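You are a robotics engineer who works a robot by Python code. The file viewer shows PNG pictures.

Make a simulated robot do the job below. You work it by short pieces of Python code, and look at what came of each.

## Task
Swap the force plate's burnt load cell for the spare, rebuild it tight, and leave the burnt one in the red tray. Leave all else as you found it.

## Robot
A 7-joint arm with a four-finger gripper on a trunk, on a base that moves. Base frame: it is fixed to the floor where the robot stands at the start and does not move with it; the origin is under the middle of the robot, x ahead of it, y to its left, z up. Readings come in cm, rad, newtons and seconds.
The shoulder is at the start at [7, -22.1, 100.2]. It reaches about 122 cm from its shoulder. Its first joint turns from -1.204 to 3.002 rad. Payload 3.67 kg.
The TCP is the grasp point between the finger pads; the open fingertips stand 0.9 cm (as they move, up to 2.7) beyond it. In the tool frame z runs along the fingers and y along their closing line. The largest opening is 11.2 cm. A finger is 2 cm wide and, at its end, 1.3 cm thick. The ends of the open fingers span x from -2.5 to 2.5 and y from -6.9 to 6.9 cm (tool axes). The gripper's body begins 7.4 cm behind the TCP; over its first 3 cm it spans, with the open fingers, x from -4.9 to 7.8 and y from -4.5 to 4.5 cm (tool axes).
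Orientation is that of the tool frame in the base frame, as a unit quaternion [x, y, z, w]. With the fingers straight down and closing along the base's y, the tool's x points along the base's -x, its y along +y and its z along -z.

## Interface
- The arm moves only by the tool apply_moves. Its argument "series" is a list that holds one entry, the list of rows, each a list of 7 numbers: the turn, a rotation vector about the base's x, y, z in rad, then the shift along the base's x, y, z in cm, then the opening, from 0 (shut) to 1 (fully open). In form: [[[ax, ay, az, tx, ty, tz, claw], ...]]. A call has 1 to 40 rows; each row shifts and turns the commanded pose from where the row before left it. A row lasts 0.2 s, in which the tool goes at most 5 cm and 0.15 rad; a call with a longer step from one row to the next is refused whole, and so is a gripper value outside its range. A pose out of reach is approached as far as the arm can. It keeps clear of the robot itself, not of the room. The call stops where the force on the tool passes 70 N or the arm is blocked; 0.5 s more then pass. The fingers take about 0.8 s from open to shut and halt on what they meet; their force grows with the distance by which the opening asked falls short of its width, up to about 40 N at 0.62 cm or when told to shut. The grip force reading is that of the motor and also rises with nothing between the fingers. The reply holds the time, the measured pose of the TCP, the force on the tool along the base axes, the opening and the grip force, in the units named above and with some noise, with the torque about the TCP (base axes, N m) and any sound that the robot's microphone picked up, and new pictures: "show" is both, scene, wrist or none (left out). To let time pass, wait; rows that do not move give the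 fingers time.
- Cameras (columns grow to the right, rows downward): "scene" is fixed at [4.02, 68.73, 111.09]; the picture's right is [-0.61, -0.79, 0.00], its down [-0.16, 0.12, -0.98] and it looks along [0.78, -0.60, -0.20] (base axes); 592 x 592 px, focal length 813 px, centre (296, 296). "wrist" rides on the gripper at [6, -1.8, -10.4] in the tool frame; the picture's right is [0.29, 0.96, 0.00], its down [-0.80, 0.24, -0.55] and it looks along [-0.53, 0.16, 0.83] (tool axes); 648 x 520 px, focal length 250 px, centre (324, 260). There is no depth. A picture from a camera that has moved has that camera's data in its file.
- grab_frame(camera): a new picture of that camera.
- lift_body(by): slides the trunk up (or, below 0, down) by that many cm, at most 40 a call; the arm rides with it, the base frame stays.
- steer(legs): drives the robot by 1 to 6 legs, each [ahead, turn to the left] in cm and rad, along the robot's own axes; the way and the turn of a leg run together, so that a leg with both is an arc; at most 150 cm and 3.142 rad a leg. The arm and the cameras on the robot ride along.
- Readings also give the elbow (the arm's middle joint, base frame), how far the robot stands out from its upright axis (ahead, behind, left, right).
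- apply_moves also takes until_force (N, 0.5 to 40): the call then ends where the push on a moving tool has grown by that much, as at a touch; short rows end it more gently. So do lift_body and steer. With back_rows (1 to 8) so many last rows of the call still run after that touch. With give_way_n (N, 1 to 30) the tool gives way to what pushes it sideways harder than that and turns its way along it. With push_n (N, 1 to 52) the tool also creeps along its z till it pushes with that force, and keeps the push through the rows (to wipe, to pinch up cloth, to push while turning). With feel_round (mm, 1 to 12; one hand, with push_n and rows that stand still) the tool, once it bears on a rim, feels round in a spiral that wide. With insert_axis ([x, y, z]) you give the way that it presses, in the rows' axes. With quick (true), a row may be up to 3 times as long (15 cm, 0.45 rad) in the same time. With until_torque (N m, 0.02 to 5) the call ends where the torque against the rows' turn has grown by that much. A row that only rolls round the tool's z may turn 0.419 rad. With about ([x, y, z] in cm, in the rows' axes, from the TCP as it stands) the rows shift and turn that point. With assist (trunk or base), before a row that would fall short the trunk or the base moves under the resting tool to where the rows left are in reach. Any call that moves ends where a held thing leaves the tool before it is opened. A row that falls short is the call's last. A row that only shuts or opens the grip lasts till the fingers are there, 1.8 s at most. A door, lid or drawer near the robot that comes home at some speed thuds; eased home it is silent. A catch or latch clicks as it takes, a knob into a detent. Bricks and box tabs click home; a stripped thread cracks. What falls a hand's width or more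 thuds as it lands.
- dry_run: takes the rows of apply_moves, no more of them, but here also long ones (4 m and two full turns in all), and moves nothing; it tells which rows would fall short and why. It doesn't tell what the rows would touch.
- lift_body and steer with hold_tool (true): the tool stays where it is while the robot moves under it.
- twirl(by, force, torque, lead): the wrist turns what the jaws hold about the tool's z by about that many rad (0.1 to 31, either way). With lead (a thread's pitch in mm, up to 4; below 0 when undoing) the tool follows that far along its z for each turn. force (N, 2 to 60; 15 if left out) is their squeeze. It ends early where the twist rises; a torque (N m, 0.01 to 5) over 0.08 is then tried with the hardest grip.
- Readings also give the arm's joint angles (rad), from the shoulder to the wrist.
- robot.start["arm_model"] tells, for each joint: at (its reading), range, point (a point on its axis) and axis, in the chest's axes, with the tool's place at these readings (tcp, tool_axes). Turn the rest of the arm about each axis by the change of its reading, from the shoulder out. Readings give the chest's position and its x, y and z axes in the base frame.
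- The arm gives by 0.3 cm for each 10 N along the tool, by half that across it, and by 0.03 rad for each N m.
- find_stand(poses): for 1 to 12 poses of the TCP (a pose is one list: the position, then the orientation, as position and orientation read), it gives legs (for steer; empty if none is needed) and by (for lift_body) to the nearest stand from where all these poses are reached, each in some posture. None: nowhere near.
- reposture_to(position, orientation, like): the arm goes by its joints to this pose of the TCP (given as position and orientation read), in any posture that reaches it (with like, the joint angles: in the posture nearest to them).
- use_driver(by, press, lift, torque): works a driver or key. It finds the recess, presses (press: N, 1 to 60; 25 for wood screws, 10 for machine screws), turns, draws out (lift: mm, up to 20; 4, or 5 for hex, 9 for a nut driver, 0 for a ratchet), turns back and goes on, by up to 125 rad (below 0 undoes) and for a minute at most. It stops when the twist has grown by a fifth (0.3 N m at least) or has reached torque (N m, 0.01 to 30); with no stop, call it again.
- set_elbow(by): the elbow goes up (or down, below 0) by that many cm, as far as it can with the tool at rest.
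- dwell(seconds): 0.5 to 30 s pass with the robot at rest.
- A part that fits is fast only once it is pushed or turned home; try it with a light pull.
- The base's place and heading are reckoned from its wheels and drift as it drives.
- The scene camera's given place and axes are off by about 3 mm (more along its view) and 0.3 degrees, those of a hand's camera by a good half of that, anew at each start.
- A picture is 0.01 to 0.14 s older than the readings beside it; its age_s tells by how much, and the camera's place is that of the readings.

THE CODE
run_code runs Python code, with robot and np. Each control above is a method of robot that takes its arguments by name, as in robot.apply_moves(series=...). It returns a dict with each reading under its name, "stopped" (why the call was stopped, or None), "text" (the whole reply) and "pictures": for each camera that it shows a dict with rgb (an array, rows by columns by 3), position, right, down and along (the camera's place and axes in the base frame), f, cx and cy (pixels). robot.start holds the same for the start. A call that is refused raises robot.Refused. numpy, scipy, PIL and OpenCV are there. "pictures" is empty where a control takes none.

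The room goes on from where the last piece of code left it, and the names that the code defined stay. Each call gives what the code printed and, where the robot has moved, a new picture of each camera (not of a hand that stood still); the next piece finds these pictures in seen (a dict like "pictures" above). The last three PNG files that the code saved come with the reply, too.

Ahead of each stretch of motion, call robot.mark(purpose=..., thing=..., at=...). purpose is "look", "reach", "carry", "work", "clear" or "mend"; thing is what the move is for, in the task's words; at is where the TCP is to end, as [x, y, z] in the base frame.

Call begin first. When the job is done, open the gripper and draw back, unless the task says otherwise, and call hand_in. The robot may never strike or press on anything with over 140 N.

Request:
begin()

```text
The code runs in /workdir/runs/start0.
t: 0.0
position: [38.37, 21.67, 98.95]
orientation: [0.0, 1.0, -0.001, 0.0]
contact_force: [0.0, 0.2, 0.5]
ft_torque: [0.01, -0.01, 0.01]
gripper_width: 11.17
gripper_force: 0.1
joint angles: [2.18, 0.11, 1.557, 2.061, 2.14, 1.346, -1.262]
elbow: [49.54, -24.34, 130.08]
trunk travel left (down, up): [-45.0, 39.0]
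robot x, y, heading: [-0.17, -0.08, 0.002]
stands out: [59.1, 28.0, 30.0, 32.0]
chest position: [0.05, -0.04, 100.21]
chest axes: [[1.0, 0.0, -0.0002], [0.0, 1.0, 0.0001], [0.0002, -0.0001, 1.0]]
at 0 s; pictures: scene, wrist
```

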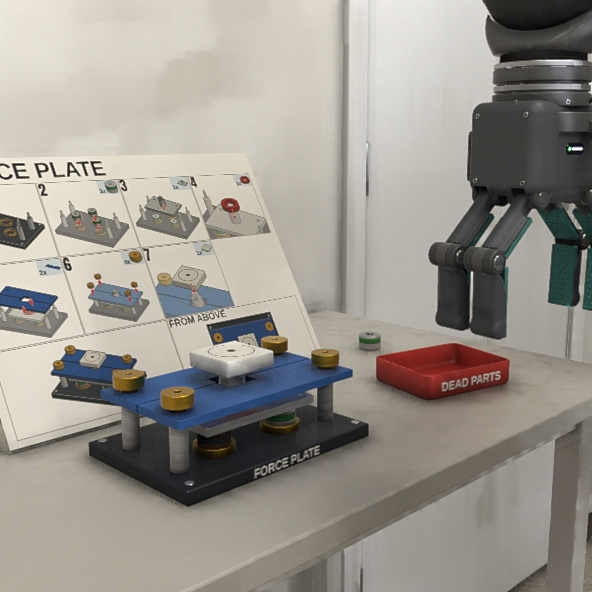

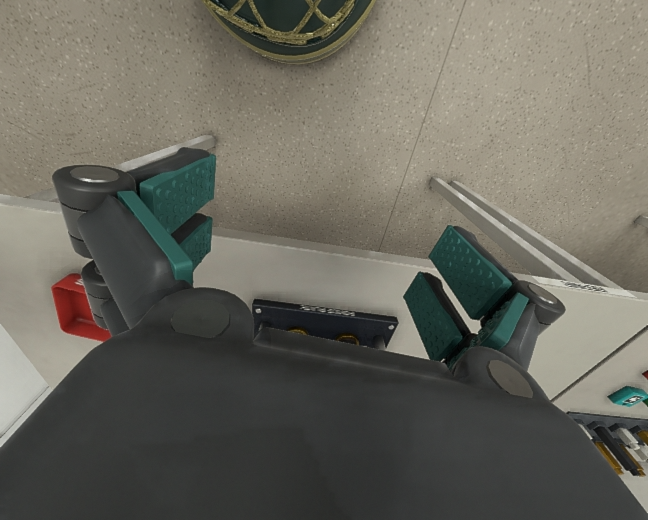

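```python
from PIL import Image
import json
s=robot.start
for k,v in s.items():
    if k not in('pictures',): print(k, v)
for c,p in s['pictures'].items():
    print(c,{k:v for k,v in p.items() if k!='rgb'})
im=Image.fromarray(s['pictures']['scene']['rgb'])
im.crop((0,140,320,460)).resize((1280,1280),Image.LANCZOS).save('a.png')
im.crop((70,300,390,520)).resize((1440,990),Image.LANCZOS).save('b.png')
```

```text
stopped None
text t: 0.0
position: [38.37, 21.67, 98.95]
orientation: [0.0, 1.0, -0.001, 0.0]
contact_force: [0.0, 0.2, 0.5]
ft_torque: [0.01, -0.01, 0.01]
gripper_width: 11.17
gripper_force: 0.1
joint angles: [2.18, 0.11, 1.557, 2.061, 2.14, 1.346, -1.262]
elbow: [49.54, -24.34, 130.08]
trunk travel left (down, up): [-45.0, 39.0]
robot x, y, heading: [-0.17, -0.08, 0.002]
stands out: [59.1, 28.0, 30.0, 32.0]
chest position: [0.05, -0.04, 100.21]
chest axes: [[1.0, 0.0, -0.0002], [0.0, 1.0, 0.0001], [0.0002, -0.0001, 1.0]]
t 0.0
position [38.37, 21.67, 98.95]
orientation [0.0, 1.0, -0.001, 0.0]
contact_force [0.0, 0.2, 0.5]
ft_torque [0.01, -0.01, 0.01]
gripper_width 11.17
gripper_force 0.1
joint angles [2.18, 0.11, 1.557, 2.061, 2.14, 1.346, -1.262]
elbow [49.54, -24.34, 130.08]
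trunk travel left (down, up) [-45.0, 39.0]
robot x, y, heading [-0.17, -0.08, 0.002]
stands out [59.1, 28.0, 30.0, 32.0]
chest position [0.05, -0.04, 100.21]
chest axes [[1.0, 0.0, -0.0002], [0.0, 1.0, 0.0001], [0.0002, -0.0001, 1.0]]
arm_model {'at': [2.18027, 0.11065, 1.55614, 2.06123, 2.14065, 1.34635, -1.26152], 'range': [[-1.15192, 2.96706], [-0.40143, 2.56563], [-2.56563, 2.56563], [0.03491, 2.51327], [-2.86234, 2.86234], [-2.00713, 2.00713], [-3.00197, 3.00197]], 'point': [[6.98, -13.6, 0.01], [6.98, -22.13, 0.01], [19.7, -23.86, 8.89], [49.72, -24.24, 29.79], [47.96, -8.62, 28.29], [38.28, 21.69, 21.01], [38.28, 21.69, 15.51]], 'axis': [[0.0, -1.0, 0.0001], [0.5726, -0.0001, -0.8198], [0.8148, -0.1103, 0.5691], [-0.5712, 0.0146, 0.8207], [-0.2966, 0.9286, -0.223], [-0.9526, -0.3044, -0.0002], [0.0004, -0.0003, -1.0]], 'slides': [False, False, False, False, False, False, False], 'tcp': [38.28, 21.68, -1.14], 'tool_axes': [[-1.0, 0.0, -0.0004], [0.0, 1.0, -0.0003], [0.0004, -0.0003, -1.0]]}
scene {'position': array([  4.02,  68.73, 111.09]), 'right': array([-0.6102, -0.7923,  0.    ]), 'down': array([-0.1564,  0.1204, -0.9803]), 'along': array([ 0.7767, -0.5982, -0.1974]), 'f': 813.3, 'cx': 296.0, 'cy': 296.0, 'age_s': 0.046}
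wrist {'position': array([ 32.29,  19.79, 109.41]), 'right': array([-0.288 ,  0.9576, -0.0013]), 'down': array([0.7969, 0.2405, 0.5542]), 'along': array([ 0.5311,  0.1586, -0.8324]), 'f': 250.3, 'cx': 324.0, 'cy': 260.0, 'age_s': 0.024}
at 0 s; pictures: a.png, b.png
```

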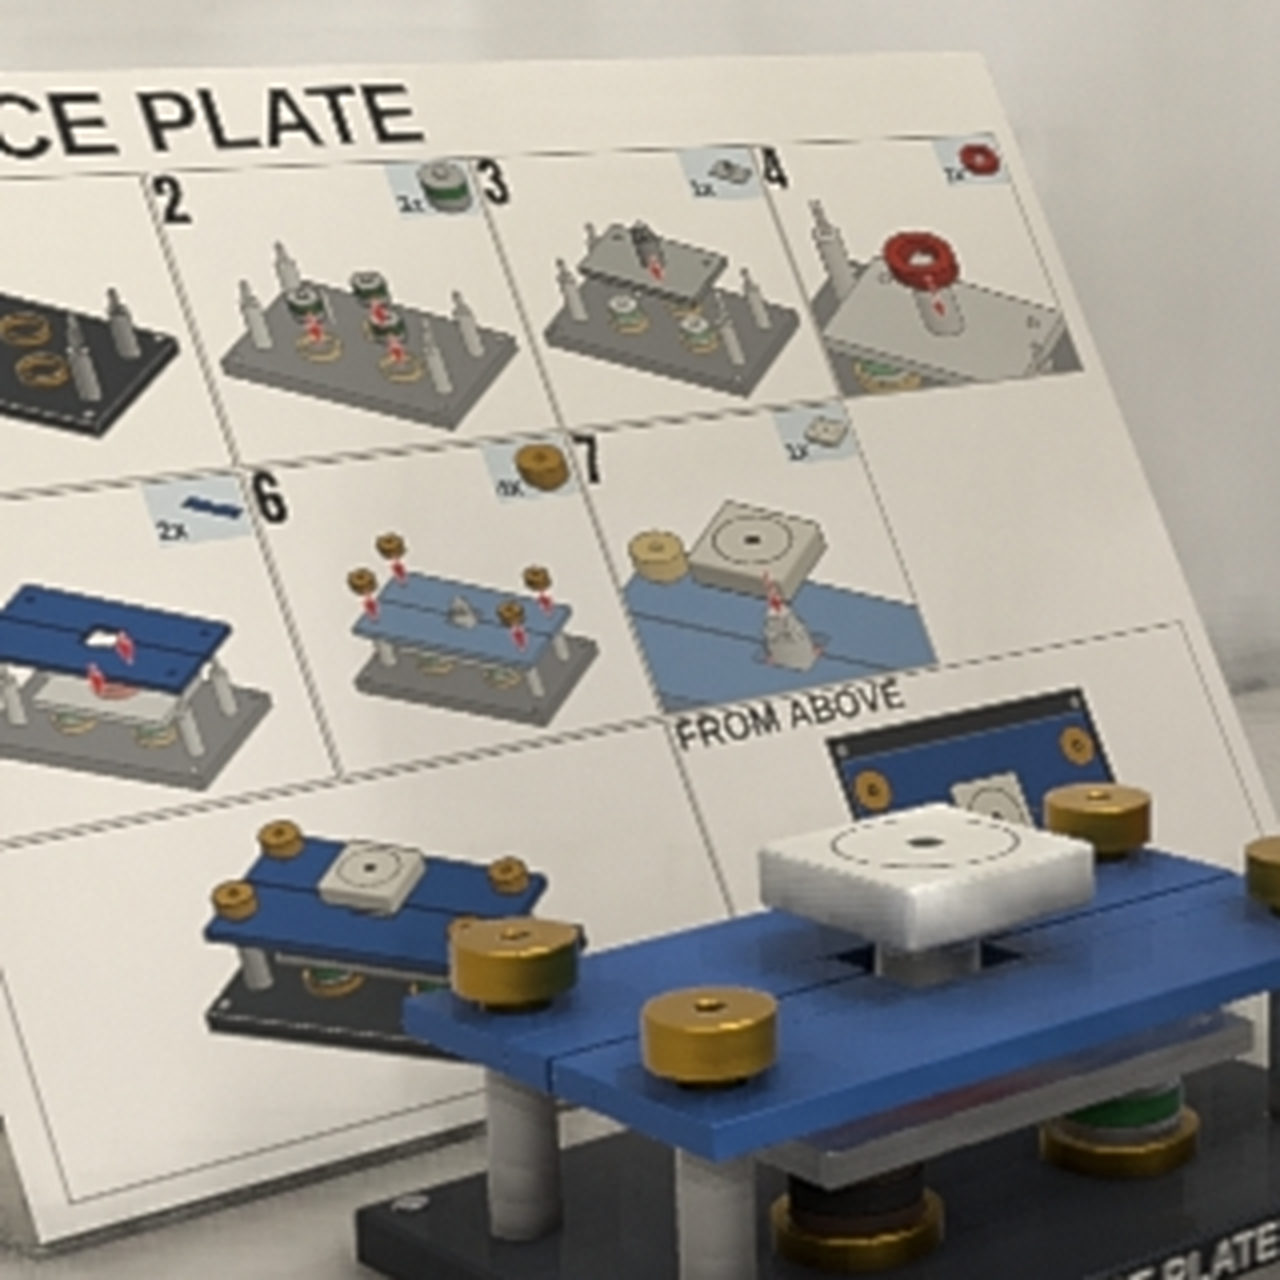

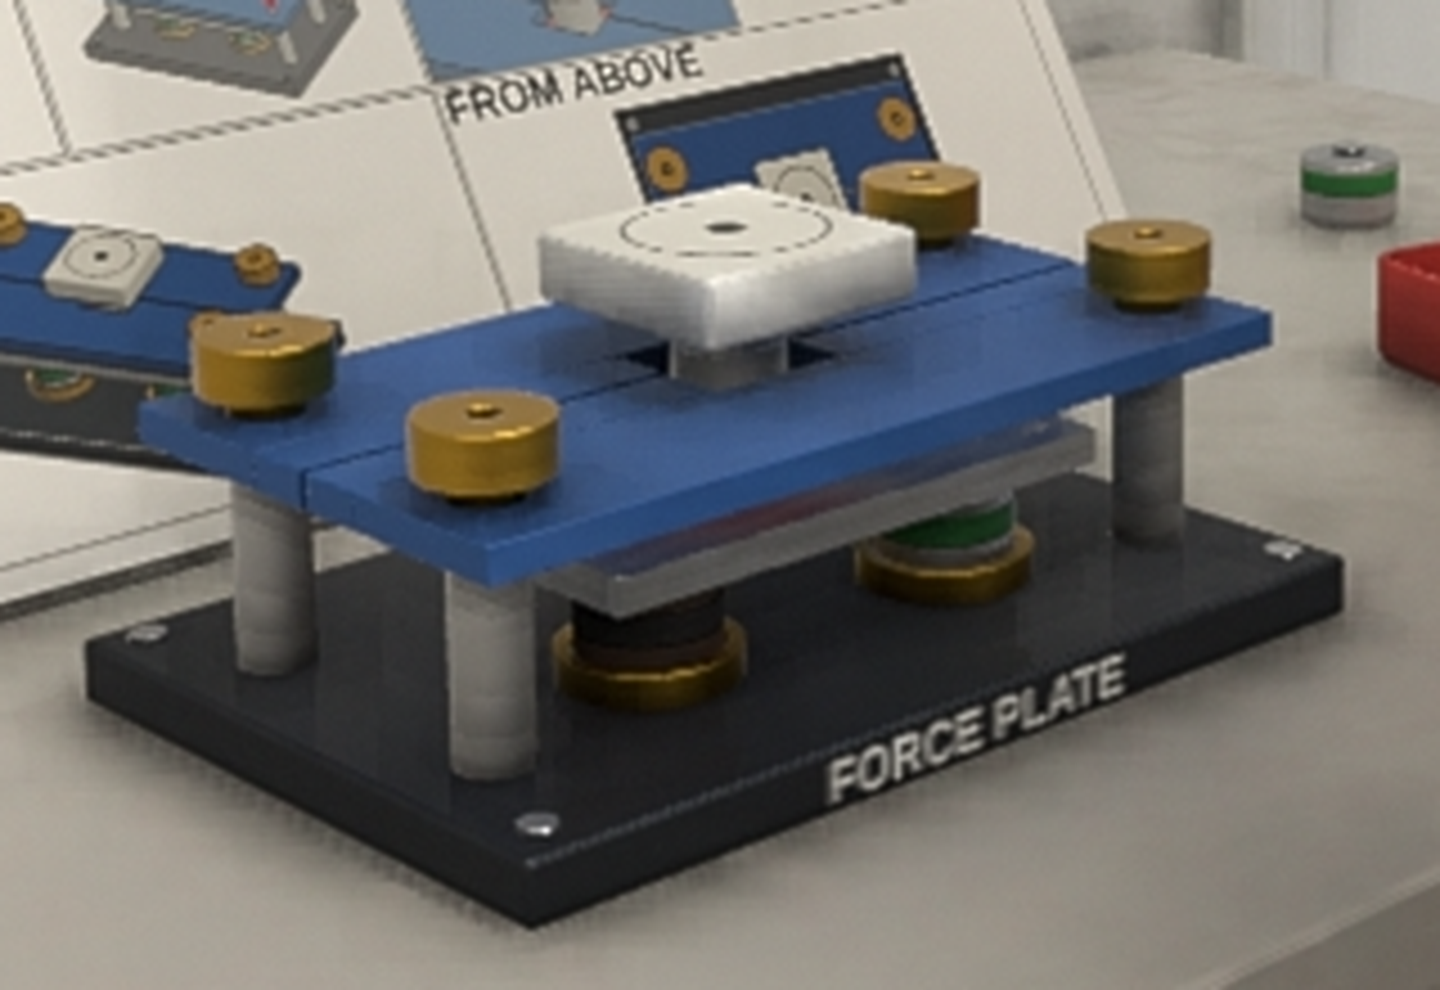

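```python
import cv2
from scipy.spatial.transform import Rotation as Rot
def grab(cam,n=1):
    ps=[]
    for i in range(n):
        r=robot.grab_frame(camera=cam)
        p=r['pictures'][cam] if 'pictures' in r else r
        ps.append(p)
    q=dict(ps[-1]); q['rgb']=np.mean([p['rgb'].astype(float) for p in ps],axis=0)
    for k in('position','right','down','along'): q[k]=np.mean([p[k] for p in ps],axis=0)
    return q
def crop(p,box,sc,name,grid=None,gamma=1.0):
    a=np.clip(p['rgb'],0,255)
    if gamma!=1: a=255*(a/255.)**gamma
    x0,y0,x1,y1=box
    a=a[y0:y1,x0:x1].astype(np.float32)
    a=cv2.resize(a,None,fx=sc,fy=sc,interpolation=cv2.INTER_CUBIC)
    a=np.clip(a,0,255).astype(np.uint8).copy()
    if grid:
        for x in range((x0//grid+1)*grid,x1,grid):
            X=int((x-x0)*sc); cv2.line(a,(X,0),(X,8),(255,255,0),1); cv2.putText(a,str(x),(X-12,20),0,0.4,(255,255,0),1)
        for y in range((y0//grid+1)*grid,y1,grid):
            Y=int((y-y0)*sc); cv2.line(a,(0,Y),(8,Y),(255,255,0),1); cv2.putText(a,str(y),(10,Y+4),0,0.4,(255,255,0),1)
    if name: Image.fromarray(a).save(name)
    return a
def ray(p,u,v):
    d=p['along']+p['right']*(u-p['cx'])/p['f']+p['down']*(v-p['cy'])/p['f']
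    return np.array(p['position'],float),d/np.linalg.norm(d)
def onz(p,u,v,z):
    o,d=ray(p,u,v); return o+d*(z-o[2])/d[2]
def proj(p,X):
    d=np.array(X,float)-p['position']
    w=d@p['along']
    return np.stack([p['cx']+p['f']*(d@p['right'])/w,p['cy']+p['f']*(d@p['down'])/w],-1)
def tri(obs):
    A=np.zeros((3,3));b=np.zeros(3)
    for p,u,v in obs:
        o,d=ray(p,u,v);M=np.eye(3)-np.outer(d,d);A+=M;b+=M@o
    X=np.linalg.solve(A,b)
    return X,[np.round(proj(p,X)-[u,v],1) for p,u,v in obs]
r=robot.grab_frame(camera='scene'); print(r.keys())
S0=grab('scene',12); W0=grab('wrist',12)
crop(S0,(80,320,380,515),5,'a.png',20,0.8)
crop(W0,(240,280,410,360),8,'b.png',10,0.8)
crop(S0,(340,310,530,410),7,'c.png',10,0.8)
```

```text
dict_keys(['stopped', 'text', 'taken', 'pictures'])
at 0 s; pictures: a.png, b.png, c.png
```

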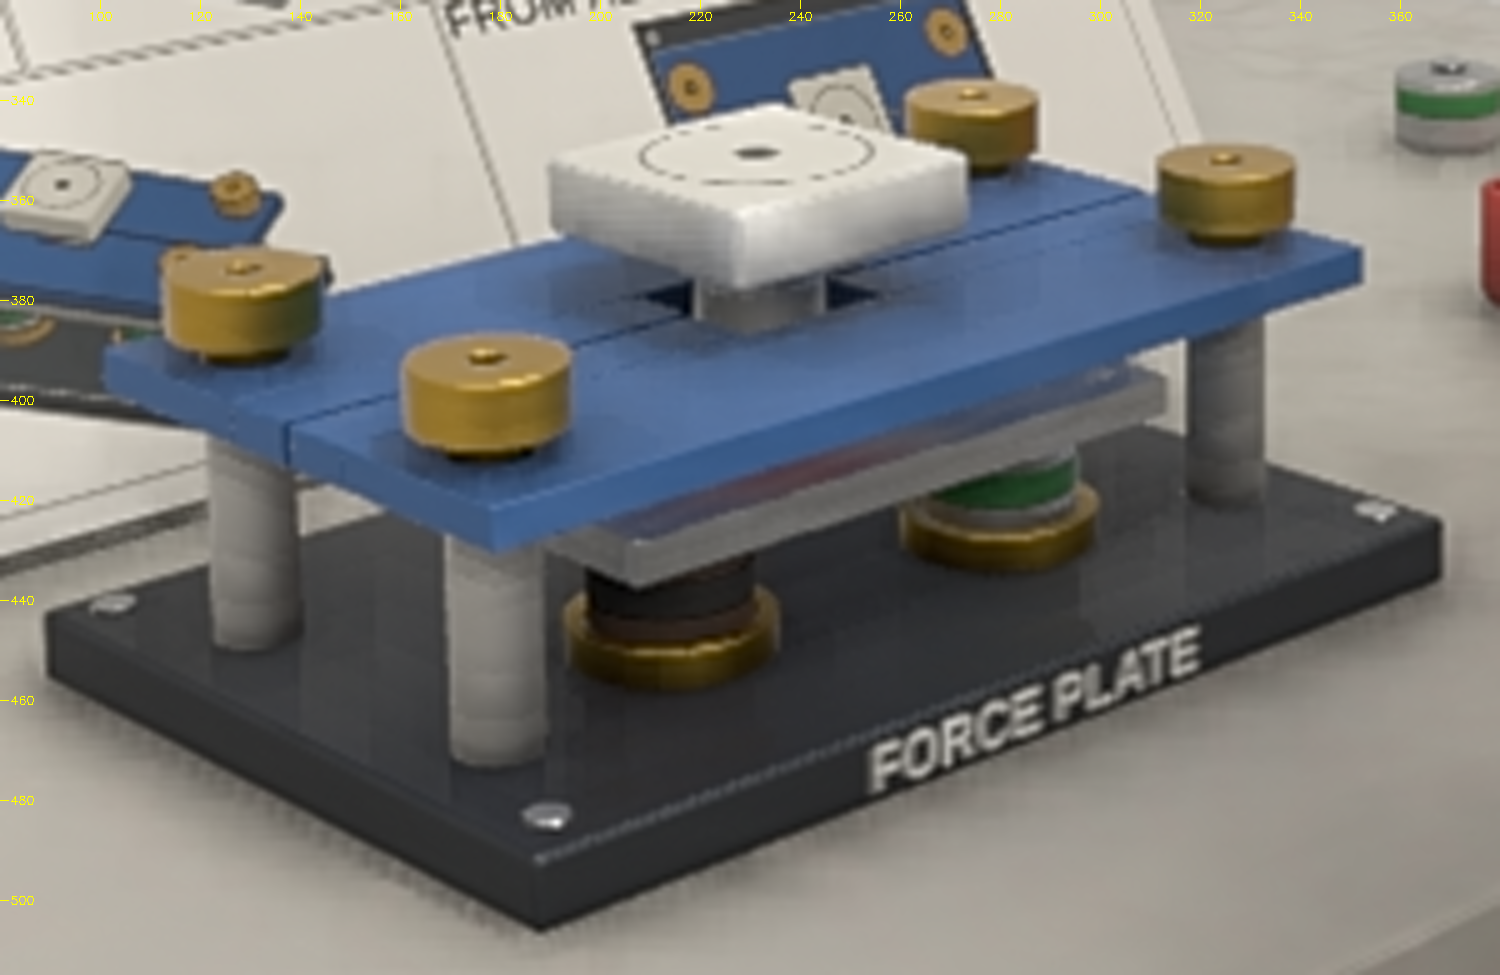

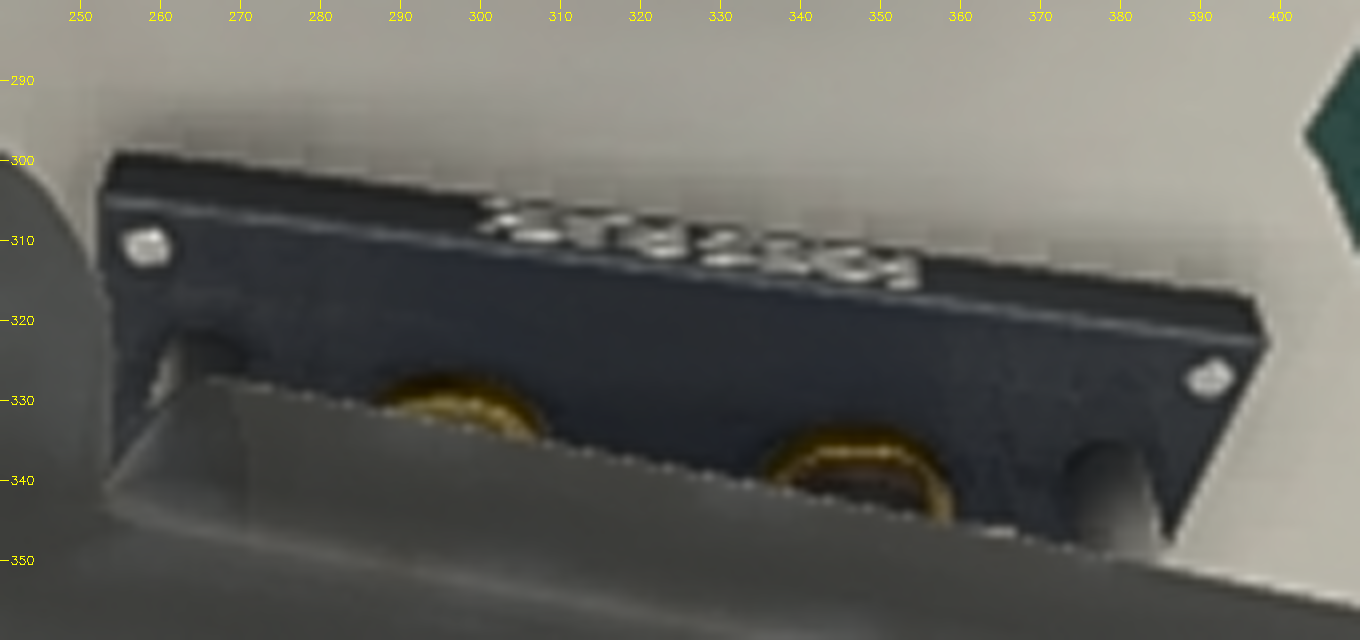

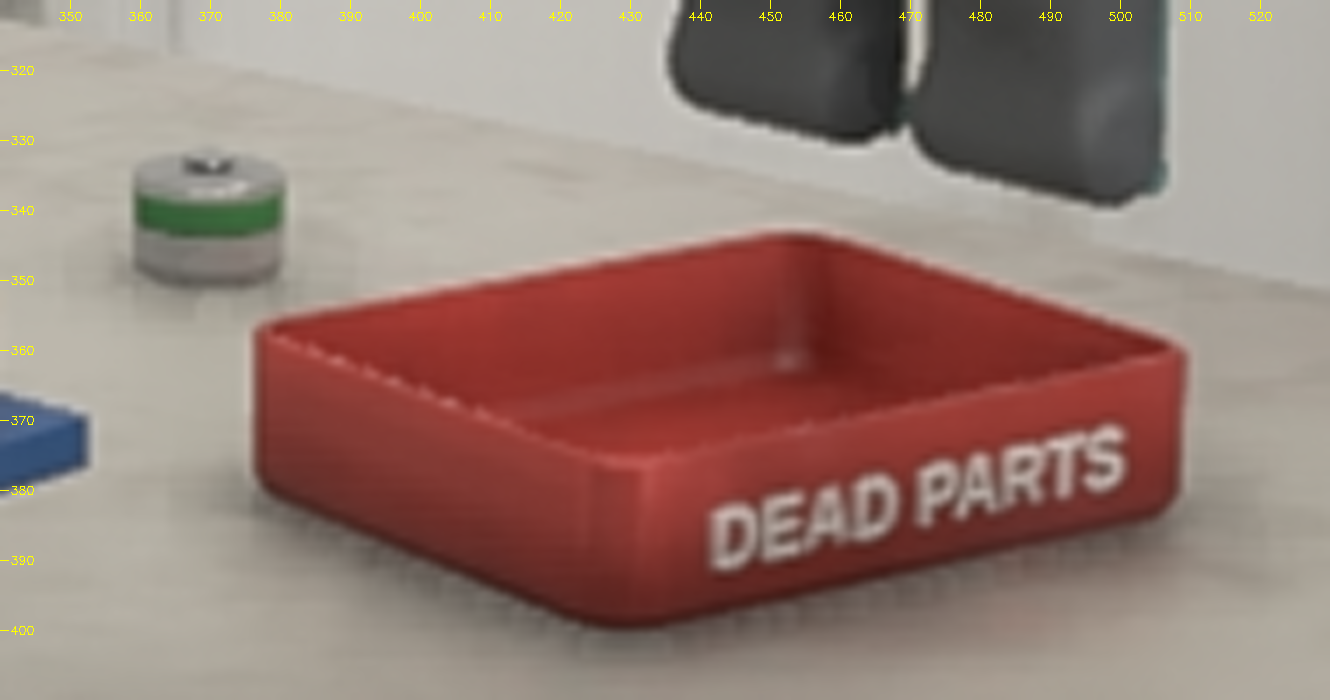

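```python
np.set_printoptions(precision=2,suppress=True,linewidth=150)
print(tri([(S0,189.3,483.0),(W0,391.2,327.3)]))
print(tri([(S0,355,422),(W0,258.3,310.8)]))
print('top corner',tri([(S0,188,491.5),(W0,398.3,323)]))
print('bot corner',tri([(S0,188,506.3),(W0,396.5,317)]))
print('top corner',tri([(S0,368.3,424),(W0,252.5,304.7)]))
print('bot corner',tri([(S0,368.3,435.3),(W0,254.5,299)]))
```

```text
(array([57.81, 38.13, 83.35]), [array([0.3, 0.4]), array([0. , 0.3])])
(array([60.14, 18.21, 83.37]), [array([0.3, 0.3]), array([0. , 0.3])])
top corner (array([56.77, 38.86, 83.19]), [array([0.3, 0.4]), array([0. , 0.3])])
bot corner (array([56.78, 38.89, 81.95]), [array([0.3, 0.3]), array([0. , 0.2])])
top corner (array([59.33, 17.22, 83.2 ]), [array([0.1, 0.1]), array([0. , 0.1])])
bot corner (array([59.29, 17.23, 82.05]), [array([0.1, 0.1]), array([0. , 0.1])])
at 0 s; pictures: none, as the robot has not moved
```

```python
A=np.array([57.81,38.13,83.35]);B=np.array([60.14,18.21,83.37]);C=onz(S0,102.3,440.6,83.35)
print(C,np.linalg.norm(C-A),np.linalg.norm(B-A),(C-A)@(B-A)/np.linalg.norm(C-A)/np.linalg.norm(B-A))
ctr=(B+C)/2; print('ctr',ctr)
eu=(A-B);eu[2]=0;eu/=np.linalg.norm(eu); ev=np.array([eu[1],-eu[0],0]); print(eu,ev)
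def loc(X): d=np.array(X)-ctr; return np.array([d@eu,d@ev,X[2]])
# posts bottom (front-most point of the ellipse)
for nm,uv in dict(pFL=(179.5,469),pBL=(131,446),pFR=(325,418),seatL=(214.5,449),seatR=(279.7,426.5)).items():
    X=onz(S0,*uv,83.2);print(nm,X,loc(X))
for z in (89.5,90,90.5,91,91.5):
    print(z,[loc(onz(S0,*uv,z)) for uv in [(177.2,391.3),(128.7,373.7),(325.2,351.8),(274.5,339)]])
for z in (91,91.5,92,92.5,93):
    print(z,[loc(onz(S0,*uv,z)) for uv in [(231.3,350.5),(189.7,352.7),(228,362),(273.5,351),(235,340.5)]])
for z in (88,88.5,89,89.5):
    print(z,[loc(onz(S0,*uv,z)) for uv in [(101,389.5),(137.7,405),(179,422.5),(352.5,369.5),(308,358.7)]])
print('spare',onz(S0,369.8,347.5,82),'tray',[onz(S0,*uv,82) for uv in [(376,380),(429,401),(509,383)]])
```

```text
[70.76 39.77 83.35] 13.050254011321156 20.055814618209855 -0.009236579112652526
ctr [65.45 28.99 83.36]
[-0.12  0.99  0.  ] [0.99 0.12 0.  ]
pFL [61.1  37.19 83.2 ] [ 8.65 -3.36 83.2 ]
pBL [68.3  38.11 83.2 ] [ 8.73  3.89 83.2 ]
pFR [63.25 19.47 83.2 ] [-9.2  -3.29 83.2 ]
seatL [63.07 32.49 83.2 ] [ 3.75 -1.95 83.2 ]
seatR [64.08 24.46 83.2 ] [-4.34 -1.88 83.2 ]
89.5 [array([ 7.64, -1.96, 89.5 ]), array([ 7.75,  5.32, 89.5 ]), array([-10.55,  -1.97,  89.5 ]), array([-10.41,   5.36,  89.5 ])]
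90 [array([ 8.54, -3.22, 90.  ]), array([ 8.65,  3.89, 90.  ]), array([-9.22, -3.23, 90.  ]), array([-9.09,  3.93, 90.  ])]
90.5 [array([ 9.44, -4.48, 90.5 ]), array([ 9.55,  2.47, 90.5 ]), array([-7.9 , -4.49, 90.5 ]), array([-7.77,  2.5 , 90.5 ])]
91 [array([10.35, -5.74, 91.  ]), array([10.45,  1.04, 91.  ]), array([-6.58, -5.75, 91.  ]), array([-6.44,  1.07, 91.  ])]
91.5 [array([11.25, -7.  , 91.5 ]), array([11.35, -0.39, 91.5 ]), array([-5.25, -7.01, 91.5 ]), array([-5.12, -0.36, 91.5 ])]
91 [array([-0.6 ,  0.72, 91.  ]), array([ 2.67,  2.82, 91.  ]), array([ 2.12, -2.07, 91.  ]), array([-3.31, -2.17, 91.  ]), array([-3.26,  3.35, 91.  ])]
91.5 [array([ 0.58, -0.7 , 91.5 ]), array([ 3.77,  1.35, 91.5 ]), array([ 3.23, -3.43, 91.5 ]), array([-2.07, -3.52, 91.5 ]), array([-2.02,  1.86, 91.5 ])]
92 [array([ 1.75, -2.12, 92.  ]), array([ 4.86, -0.12, 92.  ]), array([ 4.33, -4.78, 92.  ]), array([-0.83, -4.87, 92.  ]), array([-0.78,  0.38, 92.  ])]
92.5 [array([ 2.93, -3.54, 92.5 ]), array([ 5.95, -1.6 , 92.5 ]), array([ 5.44, -6.13, 92.5 ]), array([ 0.41, -6.22, 92.5 ]), array([ 0.46, -1.11, 92.5 ])]
93 [array([ 4.1 , -4.96, 93.  ]), array([ 7.05, -3.07, 93.  ]), array([ 6.55, -7.48, 93.  ]), array([ 1.66, -7.57, 93.  ]), array([ 1.71, -2.6 , 93.  ])]
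88 [array([ 9.61,  7.12, 88.  ]), array([ 9.63,  1.11, 88.  ]), array([ 9.66, -4.89, 88.  ]), array([-11.66,  -4.67,  88.  ]), array([-11.28,   1.19,  88.  ])]
88.5 [array([10.41,  5.75, 88.5 ]), array([10.43, -0.13, 88.5 ]), array([10.46, -6.01, 88.5 ]), array([-10.39,  -5.79,  88.5 ]), array([-10.02,  -0.06,  88.5 ])]
89 [array([11.22,  4.37, 89.  ]), array([11.23, -1.38, 89.  ]), array([11.26, -7.12, 89.  ]), array([-9.13, -6.91, 89.  ]), array([-8.77, -1.31, 89.  ])]
89.5 [array([12.02,  3.  , 89.5 ]), array([12.03, -2.62, 89.5 ]), array([12.06, -8.24, 89.5 ]), array([-7.87, -8.03, 89.5 ]), array([-7.52, -2.55, 89.5 ])]
spare [83.78 -5.54 82.  ] tray [array([72.25,  4.08, 82.  ]), array([62.99,  4.78, 82.  ]), array([61.78, -7.57, 82.  ])]
at 0 s; pictures: none, as the robot has not moved
```

```python
def ortho(p,z,xr,yr,sc,name=None,step=5,gamma=1.0):
    # picture: up = +x, left = +y
    xs=np.arange(xr[1],xr[0],-1/sc)-0.5/sc; ys=np.arange(yr[1],yr[0],-1/sc)-0.5/sc
    X,Y=np.meshgrid(xs,ys,indexing='ij')
    P=np.stack([X,Y,np.full_like(X,z)],-1)
    uv=proj(p,P); w=(P-p['position'])@p['along']; uv[w<=0]=-100
    a=cv2.remap(p['rgb'].astype(np.float32),(uv[...,0]-.5).astype(np.float32),(uv[...,1]-.5).astype(np.float32),cv2.INTER_CUBIC)
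    a=np.clip(a,0,255); a=(255*(a/255)**gamma).astype(np.uint8).copy()
    if step:
        for x in np.arange(np.ceil(xr[0]/step)*step,xr[1],step):
            r=int((xr[1]-x)*sc); cv2.line(a,(0,r),(12,r),(255,255,0),1); cv2.putText(a,'%g'%x,(14,r+4),0,0.4,(255,255,0),1)
            for y in np.arange(np.ceil(yr[0]/step)*step,yr[1],step):
                c=int((yr[1]-y)*sc); cv2.circle(a,(c,r),1,(0,255,255),-1)
        for y in np.arange(np.ceil(yr[0]/step)*step,yr[1],step):
            c=int((yr[1]-y)*sc); cv2.line(a,(c,0),(c,12),(255,255,0),1); cv2.putText(a,'%g'%y,(c-8,24),0,0.4,(255,255,0),1)
    if name: Image.fromarray(a).save(name)
    return a
ortho(S0,82,(35,110),(-30,90),10,'a.png');ortho(W0,82,(35,110),(-30,90),10,'b.png')
crop(W0,(0,0,648,520),2,'c.png',50)
```

```text
at 0 s; pictures: a.png, b.png, c.png
```

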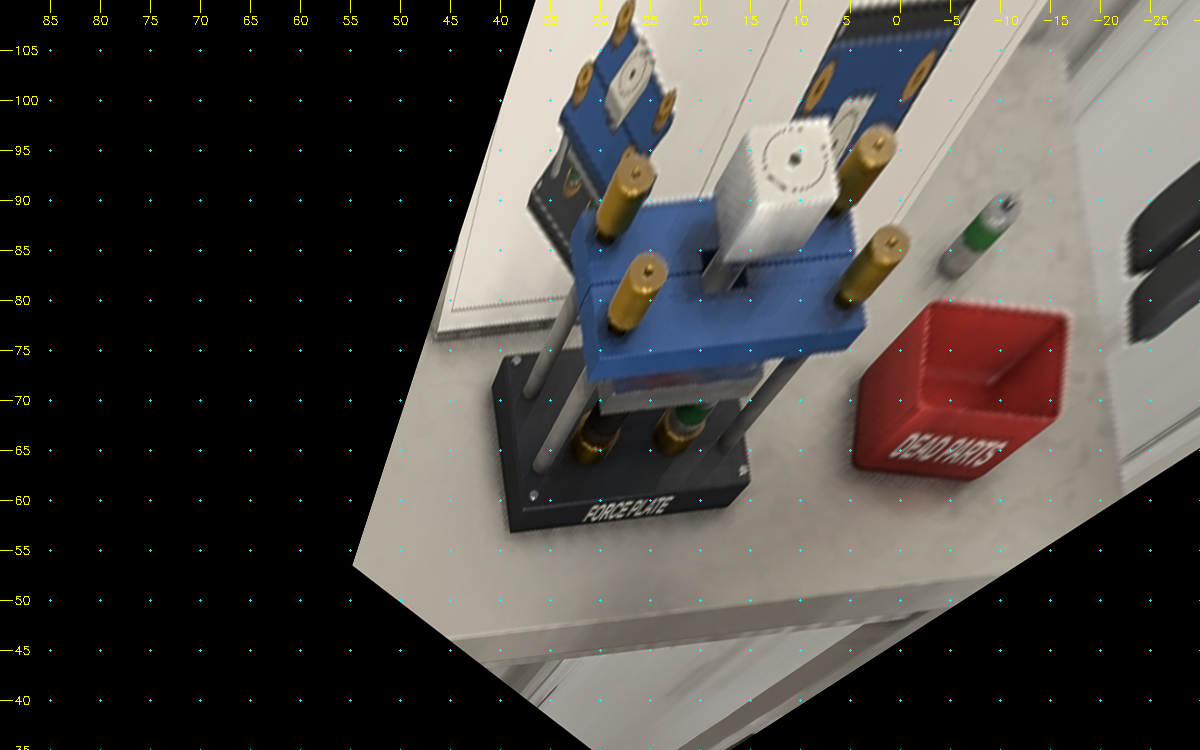

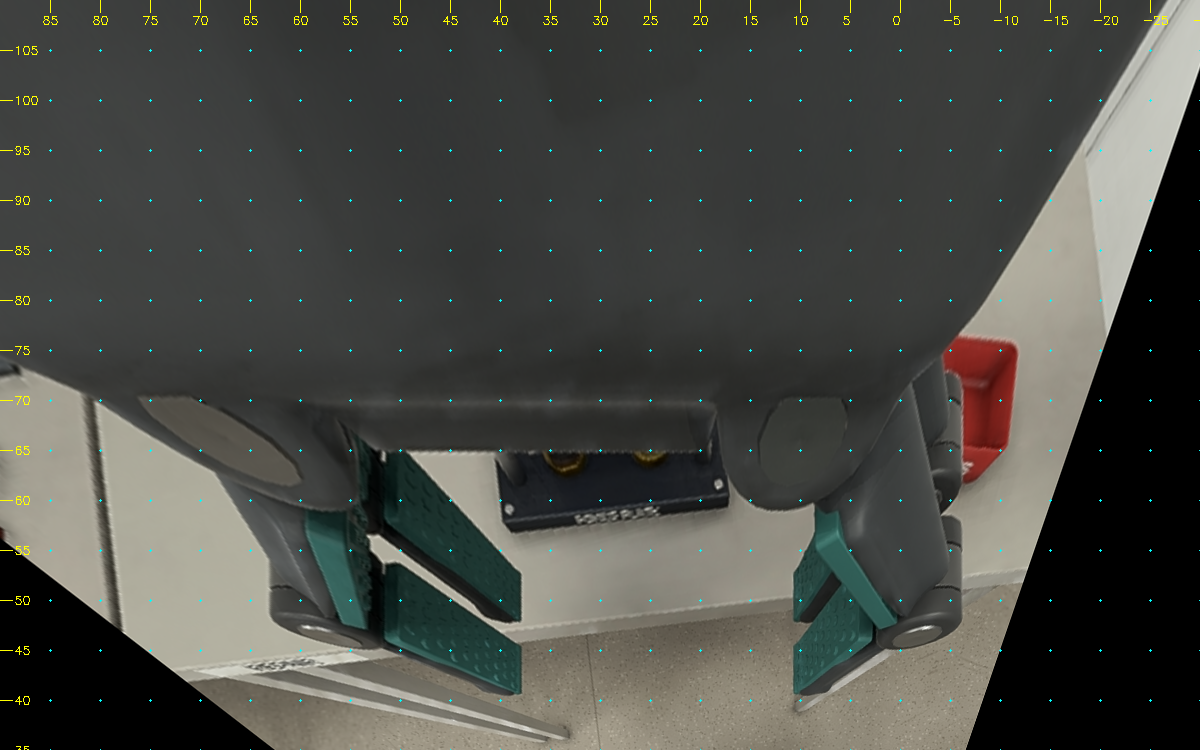

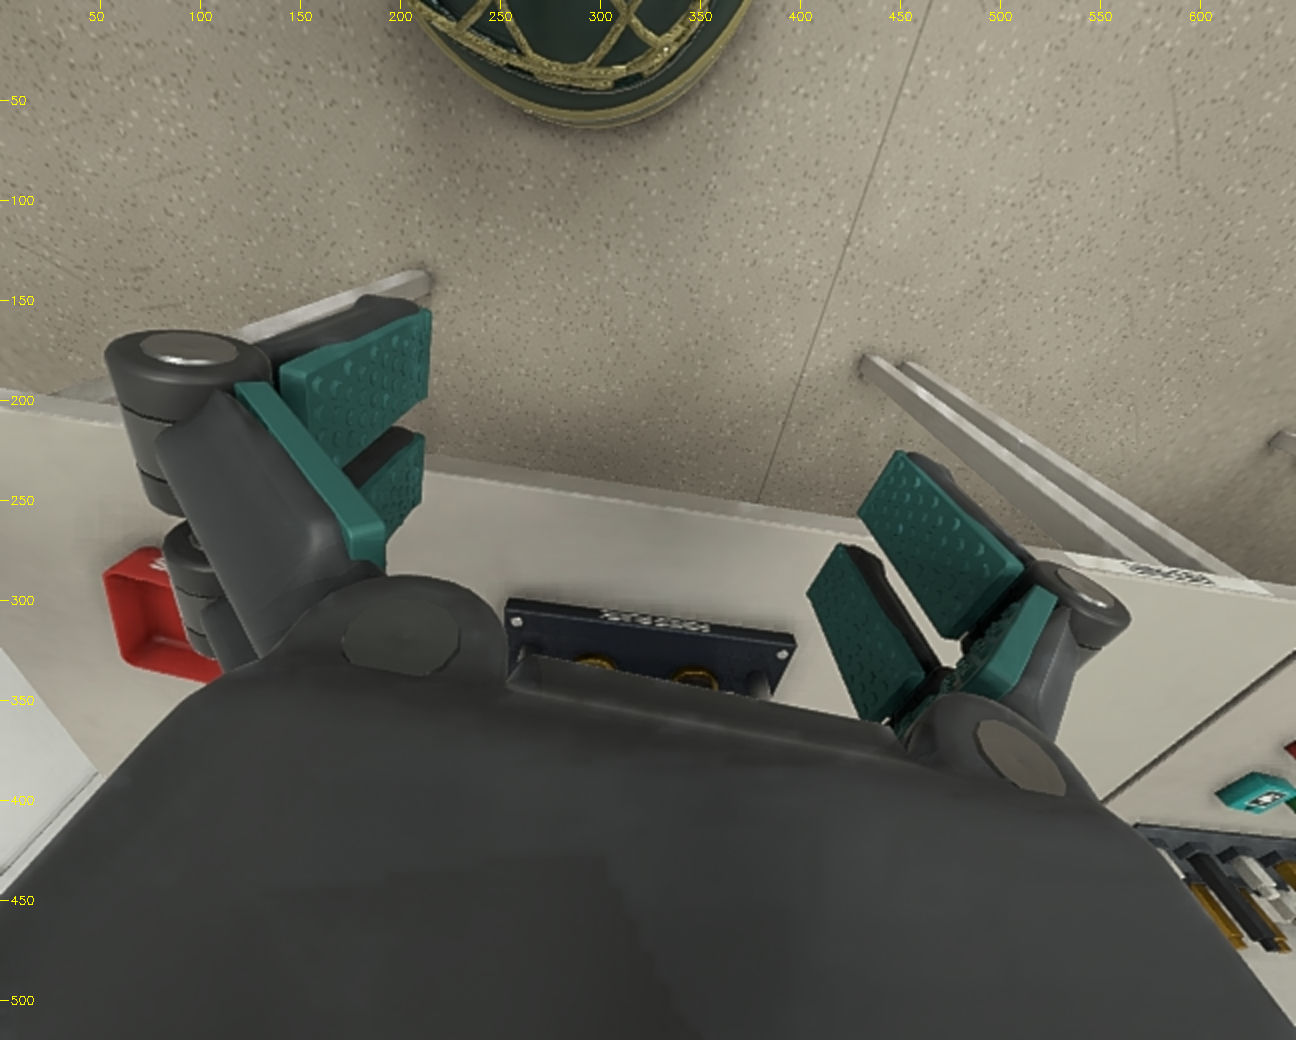

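```python
R0=Rot.from_quat([0,1,0,0])
def Rz(deg): return Rot.from_rotvec([0,0,np.radians(deg)])
YAW=np.degrees(np.arctan2(ev[1],ev[0])); print('yaw',YAW)
def Rd(deg=0): return Rz(YAW+deg)*R0
def W(u,v,z): return np.array([ctr[0],ctr[1],0])+u*eu+v*ev+np.array([0,0,z])
class St: pass
st=St(); st.p=np.array(s['position']); st.R=Rot.from_quat(s['orientation']); st.g=1.0; st.last=s
LOG=[]
def upd(r,show=True):
    st.last=r; st.p=np.array(r['position'],float); st.R=Rot.from_quat(r['orientation']); LOG.append({k:v for k,v in r.items() if k!='pictures'})
    if show:
        extra=[l for l in r['text'].split('\n') if l.split(':')[0] not in('t','position','orientation','contact_force','ft_torque','gripper_width','gripper_force','joint angles','elbow','trunk travel left (down, up)','robot x, y, heading','stands out','chest position','chest axes')]
        print('t',r['t'],'p',st.p,'loc',loc(st.p),'rot',np.degrees((st.R*Rd().inv()).as_rotvec()),'F',r['contact_force'],'T',r['ft_torque'],'w',r['gripper_width'],'gf',r['gripper_force'],'\n   q',r['joint angles'],'stop',r['stopped'],extra)
    return r
def plan(wps,vmax=3.5,wmax=0.13,blend=2.0,acc=1.2,vend=0.5,p0=None,Rs=None,g0=None):
    """wps: list of (pos,R or None,opening or None). Smooth rows through rounded corners."""
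    P=[st.p if p0 is None else np.array(p0,float)];Q=[st.R if Rs is None else Rs];G=[st.g if g0 is None else g0]
    for p,R,g in wps:
        P.append(np.array(p,float));Q.append(Q[-1] if R is None else R);G.append(G[-1] if g is None else g)
    k=vmax/wmax
    L=[max(np.linalg.norm(P[i+1]-P[i]),k*(Q[i+1]*Q[i].inv()).magnitude(),1e-6) for i in range(len(P)-1)]
    cs=np.r_[0,np.cumsum(L)]
    def raw(x):
        i=min(max(np.searchsorted(cs,x,side='right')-1,0),len(L)-1); f=np.clip((x-cs[i])/L[i],0,1)
        return P[i]+f*(P[i+1]-P[i]),Rot.from_rotvec(f*(Q[i+1]*Q[i].inv()).as_rotvec())*Q[i],G[i]+f*(G[i+1]-G[i])
    def sm(x):
        p,R,g=raw(x)
        for i in range(1,len(P)-1):
            b=min(blend,L[i-1]/2,L[i]/2)
            if b>0 and abs(x-cs[i])<b:
                t=(x-cs[i]+b)/(2*b); a=raw(cs[i]-b)[0]; c=raw(cs[i]+b)[0]
                p=(1-t)**2*a+2*t*(1-t)*P[i]+t*t*c
        return p,R,g
    T=cs[-1]; n=1
    while True:
        v=np.minimum(np.minimum(acc*(np.arange(n)+0.7),vend+acc*0.8*np.arange(n)[::-1]),vmax)
        if v.sum()>=T: break
        n+=1
    xs=np.cumsum(v*T/v.sum()); rows=[];pp,Rp=P[0],Q[0]
    for x in xs:
        p,R,g=sm(min(x,T)); rows.append([*map(float,(R*Rp.inv()).as_rotvec()),*map(float,p-pp),float(np.clip(g,0,1))]); pp,Rp=p,R
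    return rows
def run(rows,show='none',**kw):
    r=None
    for i in range(0,len(rows),40):
        r=robot.apply_moves(series=[rows[i:i+40]],show=show,**kw); st.g=rows[min(i+39,len(rows)-1)][6]; upd(r)
        if r['stopped']: break
    return r
def go(wps,hold=0,kw={},**k):
    rows=plan(wps,**k); rows+= [[0,0,0,0,0,0,rows[-1][6]]]*hold
    return run(rows,**kw)
def op(w): return w/11.2
def dry(wps,**k):
    rows=[];pp,Rp=st.p,st.R
    for p,R in wps:
        rows.append([*map(float,(R*Rp.inv()).as_rotvec()),*map(float,np.array(p)-pp),st.g]);pp,Rp=np.array(p),R
    r=robot.dry_run(series=[rows]); print(r['text']); return r
def Rh(sgn):
    z=ev; y=np.array([0,0,sgn*1.0]); x=np.cross(y,z); return Rot.from_matrix(np.c_[x,y,z])
dry([(W(0,0,99),Rd()),(W(9,3.6,91.5),Rd()),(W(30,-5,85),Rd()),(W(30,0,85),Rd(90)),(W(30,0,85),Rd(-90)),([83.8,-5.5,85],Rd())])
for sg in(1,-1):
    dry([(W(0,-15,100),Rd(-90*sg)),(W(0,-12,88.2),Rh(sg)),(W(0,-7.2,88.2),Rh(sg)),(W(0,-7.2,92),Rh(sg)),(W(0,-21,82.4),Rh(sg))])
    print(Rh(sg).as_matrix(), Rd(-90*sg).as_matrix())
# board lean
o,d=ray(S0,245,153)
for ub in(-19,-21,-23):
    t=(ub-loc(o)[0])/(d@eu); print(loc(o+t*d))
print(loc(onz(S0,10,452,82)))
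for z in (85.8,86.1,86.4): print([loc(onz(S0,*uv,z)) for uv in[(207.5,428),(313,395.5)]])
print([loc(onz(S0,*uv,82)) for uv in[(195,592),(400,495),(592,405)]])
```

```text
yaw 6.6714504770947505
would fall short: row 3, 4, 5, 6 (row 3: joint 2 at its end (1 is at the shoulder); short by 10.8 cm and 0.0 rad; another posture of the arm reaches the last pose; with assist the robot looks for a place from which the rows are in reach)
would fall short: row 5 (row 5: the arm would meet the robot's body; short by 6.3 cm and 0.0 rad; another posture of the arm reaches the last pose; with assist the robot looks for a place from which the rows are in reach)
[[-0.12  0.    0.99]
 [ 0.99  0.    0.12]
 [ 0.    1.    0.  ]] [[-0.12  0.99  0.  ]
 [ 0.99  0.12  0.  ]
 [ 0.    0.   -1.  ]]
would fall short: row 5 (row 5: the arm would meet the robot's body; short by 6.2 cm and 0.0 rad; another posture of the arm reaches the last pose; with assist the robot looks for a place from which the rows are in reach)
[[ 0.12  0.    0.99]
 [-0.99  0.    0.12]
 [ 0.   -1.    0.  ]] [[ 0.12 -0.99  0.  ]
 [-0.99 -0.12  0.  ]
 [-0.    0.   -1.  ]]
[-19.    19.78 108.62]
[-21.    22.1  108.54]
[-23.    24.42 108.46]
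[15.96 13.06 82.  ]
[array([ 5.17, -2.84, 85.8 ]), array([-7.78, -2.99, 85.8 ])]
[array([ 5.67, -3.47, 86.1 ]), array([-7.14, -3.63, 86.1 ])]
[array([ 6.16, -4.11, 86.4 ]), array([-6.49, -4.26, 86.4 ])]
[array([ 17.98, -17.7 ,  82.  ]), array([ -2.77, -17.94,  82.  ]), array([-35.37, -18.45,  82.  ])]
at 0 s; pictures: scene, wrist
```

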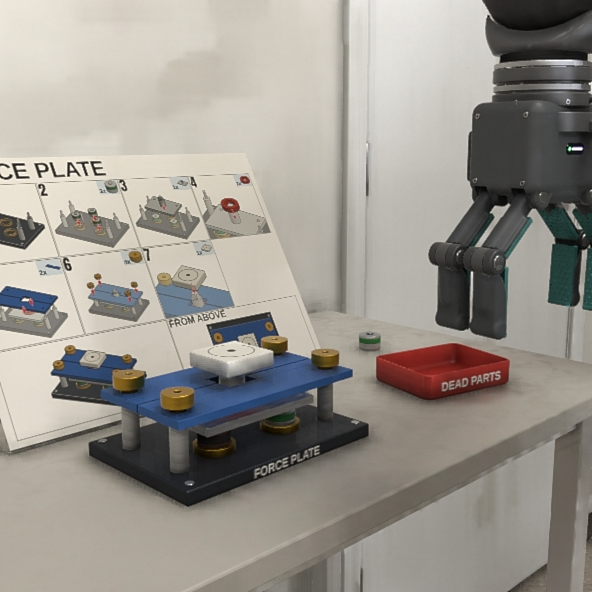

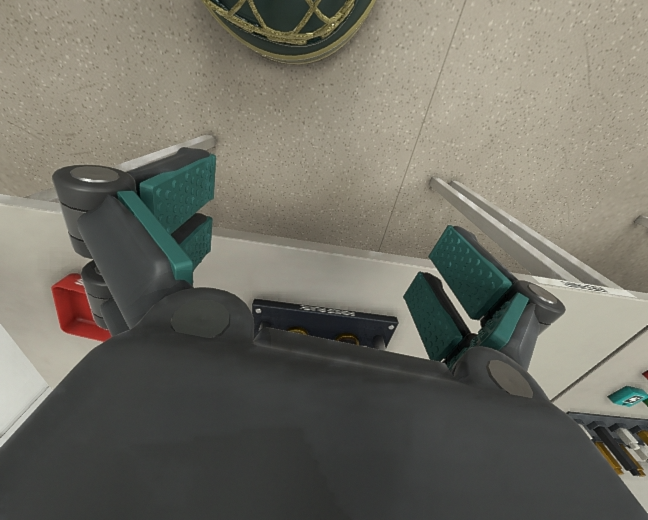

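```python
for u,v in[(16,-12),(16,0),(16,8),(20,-10),(20,0),(20,8),(24,0),(24,6),(-17,-12),(-17,8)]:
    print(u,v,end=' '); dry([(W(0,0,99),Rd()),(W(9,3.6,91.5),Rd()),(W(u,v,93),Rd()),(W(u,v,84.5),Rd())])
for sg in(1,-1):
  for u in(10,0,-10,-20,-30):
    print(sg,u,end=' ');dry([(W(0,0,99),Rd()),(W(0,-15,100),Rd(-90*sg)),(W(0,-12,88.2),Rh(sg)),(W(0,-7.2,88.2),Rh(sg)),(W(0,-7.2,92),Rh(sg)),(W(u,-21,86),Rh(sg)),(W(u,-21,82.4),Rh(sg)),(W(u,-24,82.4),Rh(sg))])
```

```text
16 -12 every row is in reach
16 0 every row is in reach
16 8 every row is in reach
20 -10 every row is in reach
20 0 every row is in reach
20 8 would fall short: row 3, 4 (row 3: joint 2 at its end (1 is at the shoulder); short by 3.6 cm and 0.0 rad; no clear posture reaches the last pose from here; it does with the base 20.0 cm ahead and 0.0 to the left; it does with the tool turned by [0.262, 0.035, 0.0] rad about the base axes; with assist the robot looks for a place from which the rows are in reach)
24 0 would fall short: row 3, 4 (row 3: joint 2 at its end (1 is at the shoulder); short by 4.8 cm and 0.0 rad; no clear posture reaches the last pose from here; it does with the tool turned by [0.262, 0.035, 0.0] rad about the base axes; with assist the robot looks for a place from which the rows are in reach)
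24 6 would fall short: row 3, 4 (row 3: joint 2 at its end (1 is at the shoulder); short by 6.5 cm and 0.0 rad; no clear posture reaches the last pose from here; it does with the tool turned by [0.524, 0.052, 0.0] rad about the base axes; with assist the robot looks for a place from which the rows are in reach)
-17 -12 every row is in reach
-17 8 every row is in reach
1 10 would fall short: row 6, 7, 8 (row 6: joint 2, 6 at its end (1 is at the shoulder); short by 7.0 cm and 0.017 rad; another posture of the arm reaches the last pose; with assist the robot looks for a place from which the rows are in reach)
1 0 would fall short: row 6, 7, 8 (row 6: the arm would meet the robot's body; short by 4.9 cm and 0.0 rad; another posture of the arm reaches the last pose; with assist the robot looks for a place from which the rows are in reach)
1 -10 would fall short: row 6, 7, 8 (row 6: the arm would meet the robot's body; short by 4.1 cm and 0.0 rad; another posture of the arm reaches the last pose; with assist the robot looks for a place from which the rows are in reach)
1 -20 would fall short: row 6, 7, 8 (row 6: joint 4, 6 at its end (1 is at the shoulder); short by 4.3 cm and 0.0 rad; the last pose is in reach with the trunk moved by 10.0 cm; with assist the robot looks for a place from which the rows are in reach)
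1 -30 would fall short: row 6, 7, 8 (row 6: joint 4, 6 at its end (1 is at the shoulder); short by 12.7 cm and 0.0 rad; the last pose is in reach with the trunk moved by 15.0 cm; with assist the robot looks for a place from which the rows are in reach)
-1 10 would fall short: row 6, 7, 8 (row 6: joint 2, 6 at its end (1 is at the shoulder); short by 7.0 cm and 0.0 rad; the last pose is in reach with the trunk moved by 5.0 cm; with assist the robot looks for a place from which the rows are in reach)
-1 0 would fall short: row 6, 7, 8 (row 6: the arm would meet the robot's body; short by 4.8 cm and 0.0 rad; another posture of the arm reaches the last pose; with assist the robot looks for a place from which the rows are in reach)
-1 -10 would fall short: row 6, 7, 8 (row 6: the arm would meet the robot's body; short by 3.9 cm and 0.0 rad; another posture of the arm reaches the last pose; with assist the robot looks for a place from which the rows are in reach)
-1 -20 would fall short: row 6, 7, 8 (row 6: joint 4, 6 at its end (1 is at the shoulder); short by 4.3 cm and 0.0 rad; the last pose is in reach with the trunk moved by 10.0 cm; with assist the robot looks for a place from which the rows are in reach)
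-1 -30 would fall short: row 6, 7, 8 (row 6: joint 4, 6 at its end (1 is at the shoulder); short by 12.8 cm and 0.0 rad; the last pose is in reach with the trunk moved by 15.0 cm; with assist the robot looks for a place from which the rows are in reach)
at 0 s; pictures: scene, wrist
```

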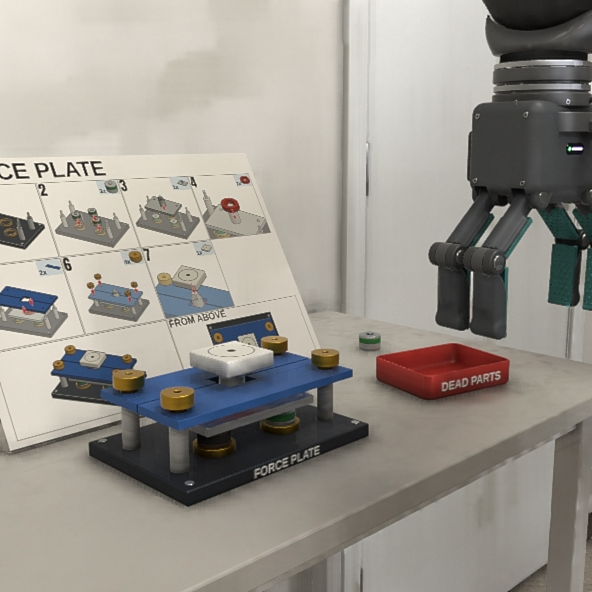

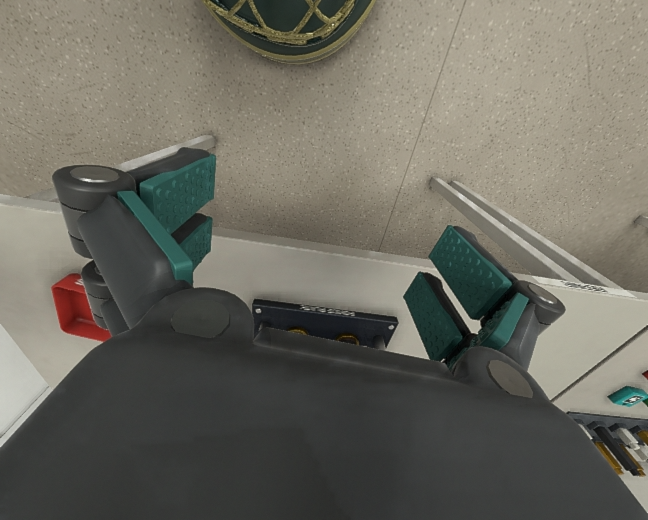

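```python
def pose(p,R): return [*map(float,p),*map(float,R.as_quat())]
base=[pose(W(9,3.6,91.5),Rd()),pose(W(-9,3.6,91.5),Rd()),pose([83.8,-5.5,85],Rd()),pose(W(18,0,84.5),Rd()),pose(W(-3,3,90.5),Rd(-90))]
for sg in(1,-1):
  for u in(10,0,-10,-20):
    r=robot.find_stand(poses=base+[pose(W(0,-7.2,88.2),Rh(sg)),pose(W(0,-11,88.2),Rh(sg)),pose(W(u,-21,82.4),Rh(sg)),pose(W(u,-24,82.4),Rh(sg))])
    print(sg,u,r['text'])
AM=s['arm_model']
def fk(q,chest=None):
    R=Rot.identity();t=np.zeros(3);pts=[]
    for i in range(7):
        a=np.array(AM['axis'][i]);a/=np.linalg.norm(a);c=np.array(AM['point'][i])
        pts.append(R.apply(c)+t)
        Ri=Rot.from_rotvec(a*(q[i]-AM['at'][i]))
        t=R.apply(c-Ri.apply(c))+t; R=R*Ri
    ch=np.array([0.05,-0.04,100.21]) if chest is None else np.array(chest)
    return R.apply(AM['tcp'])+t+ch,R*Rot.from_matrix(np.array(AM['tool_axes']).T),np.array(pts)+ch
print(fk(s['joint angles']))
```

```text
1 10 legs: [[0.0, 0.785], [10.61, 0.0], [0.0, -0.785]]
by: 0.0
1 0 legs: [[0.0, -1.571], [-7.5, 0.0], [0.0, 1.571]]
by: 0.0
1 -10 legs: [[0.0, 0.262]]
by: 0.0
1 -20 legs: [[0.0, 0.785], [10.61, 0.0], [0.0, -0.785]]
by: 20.0
-1 10 legs: [[0.0, 0.785], [10.61, 0.0], [0.0, -0.785]]
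by: 0.0
-1 0 legs: [[0.0, -1.571], [-7.5, 0.0], [0.0, 1.571]]
by: 0.0
-1 -10 legs: [[0.0, 0.262]]
by: 0.0
-1 -20 legs: [[0.0, 0.785], [10.61, 0.0], [0.0, -0.785]]
by: 20.0
(array([38.3 , 21.69, 99.08]), Rotation.from_matrix(array([[-1., -0.,  0.],
                            [-0.,  1.,  0.],
                            [-0.,  0., -1.]])), array([[  7.03, -13.64, 100.22],
       [  7.03, -22.17, 100.22],
       [ 19.75, -23.89, 109.1 ],
       [ 49.78, -24.25, 129.99],
       [ 48.  ,  -8.63, 128.5 ],
       [ 38.3 ,  21.68, 121.23],
       [ 38.3 ,  21.68, 115.73]]))
at 0 s; pictures: scene, wrist
```

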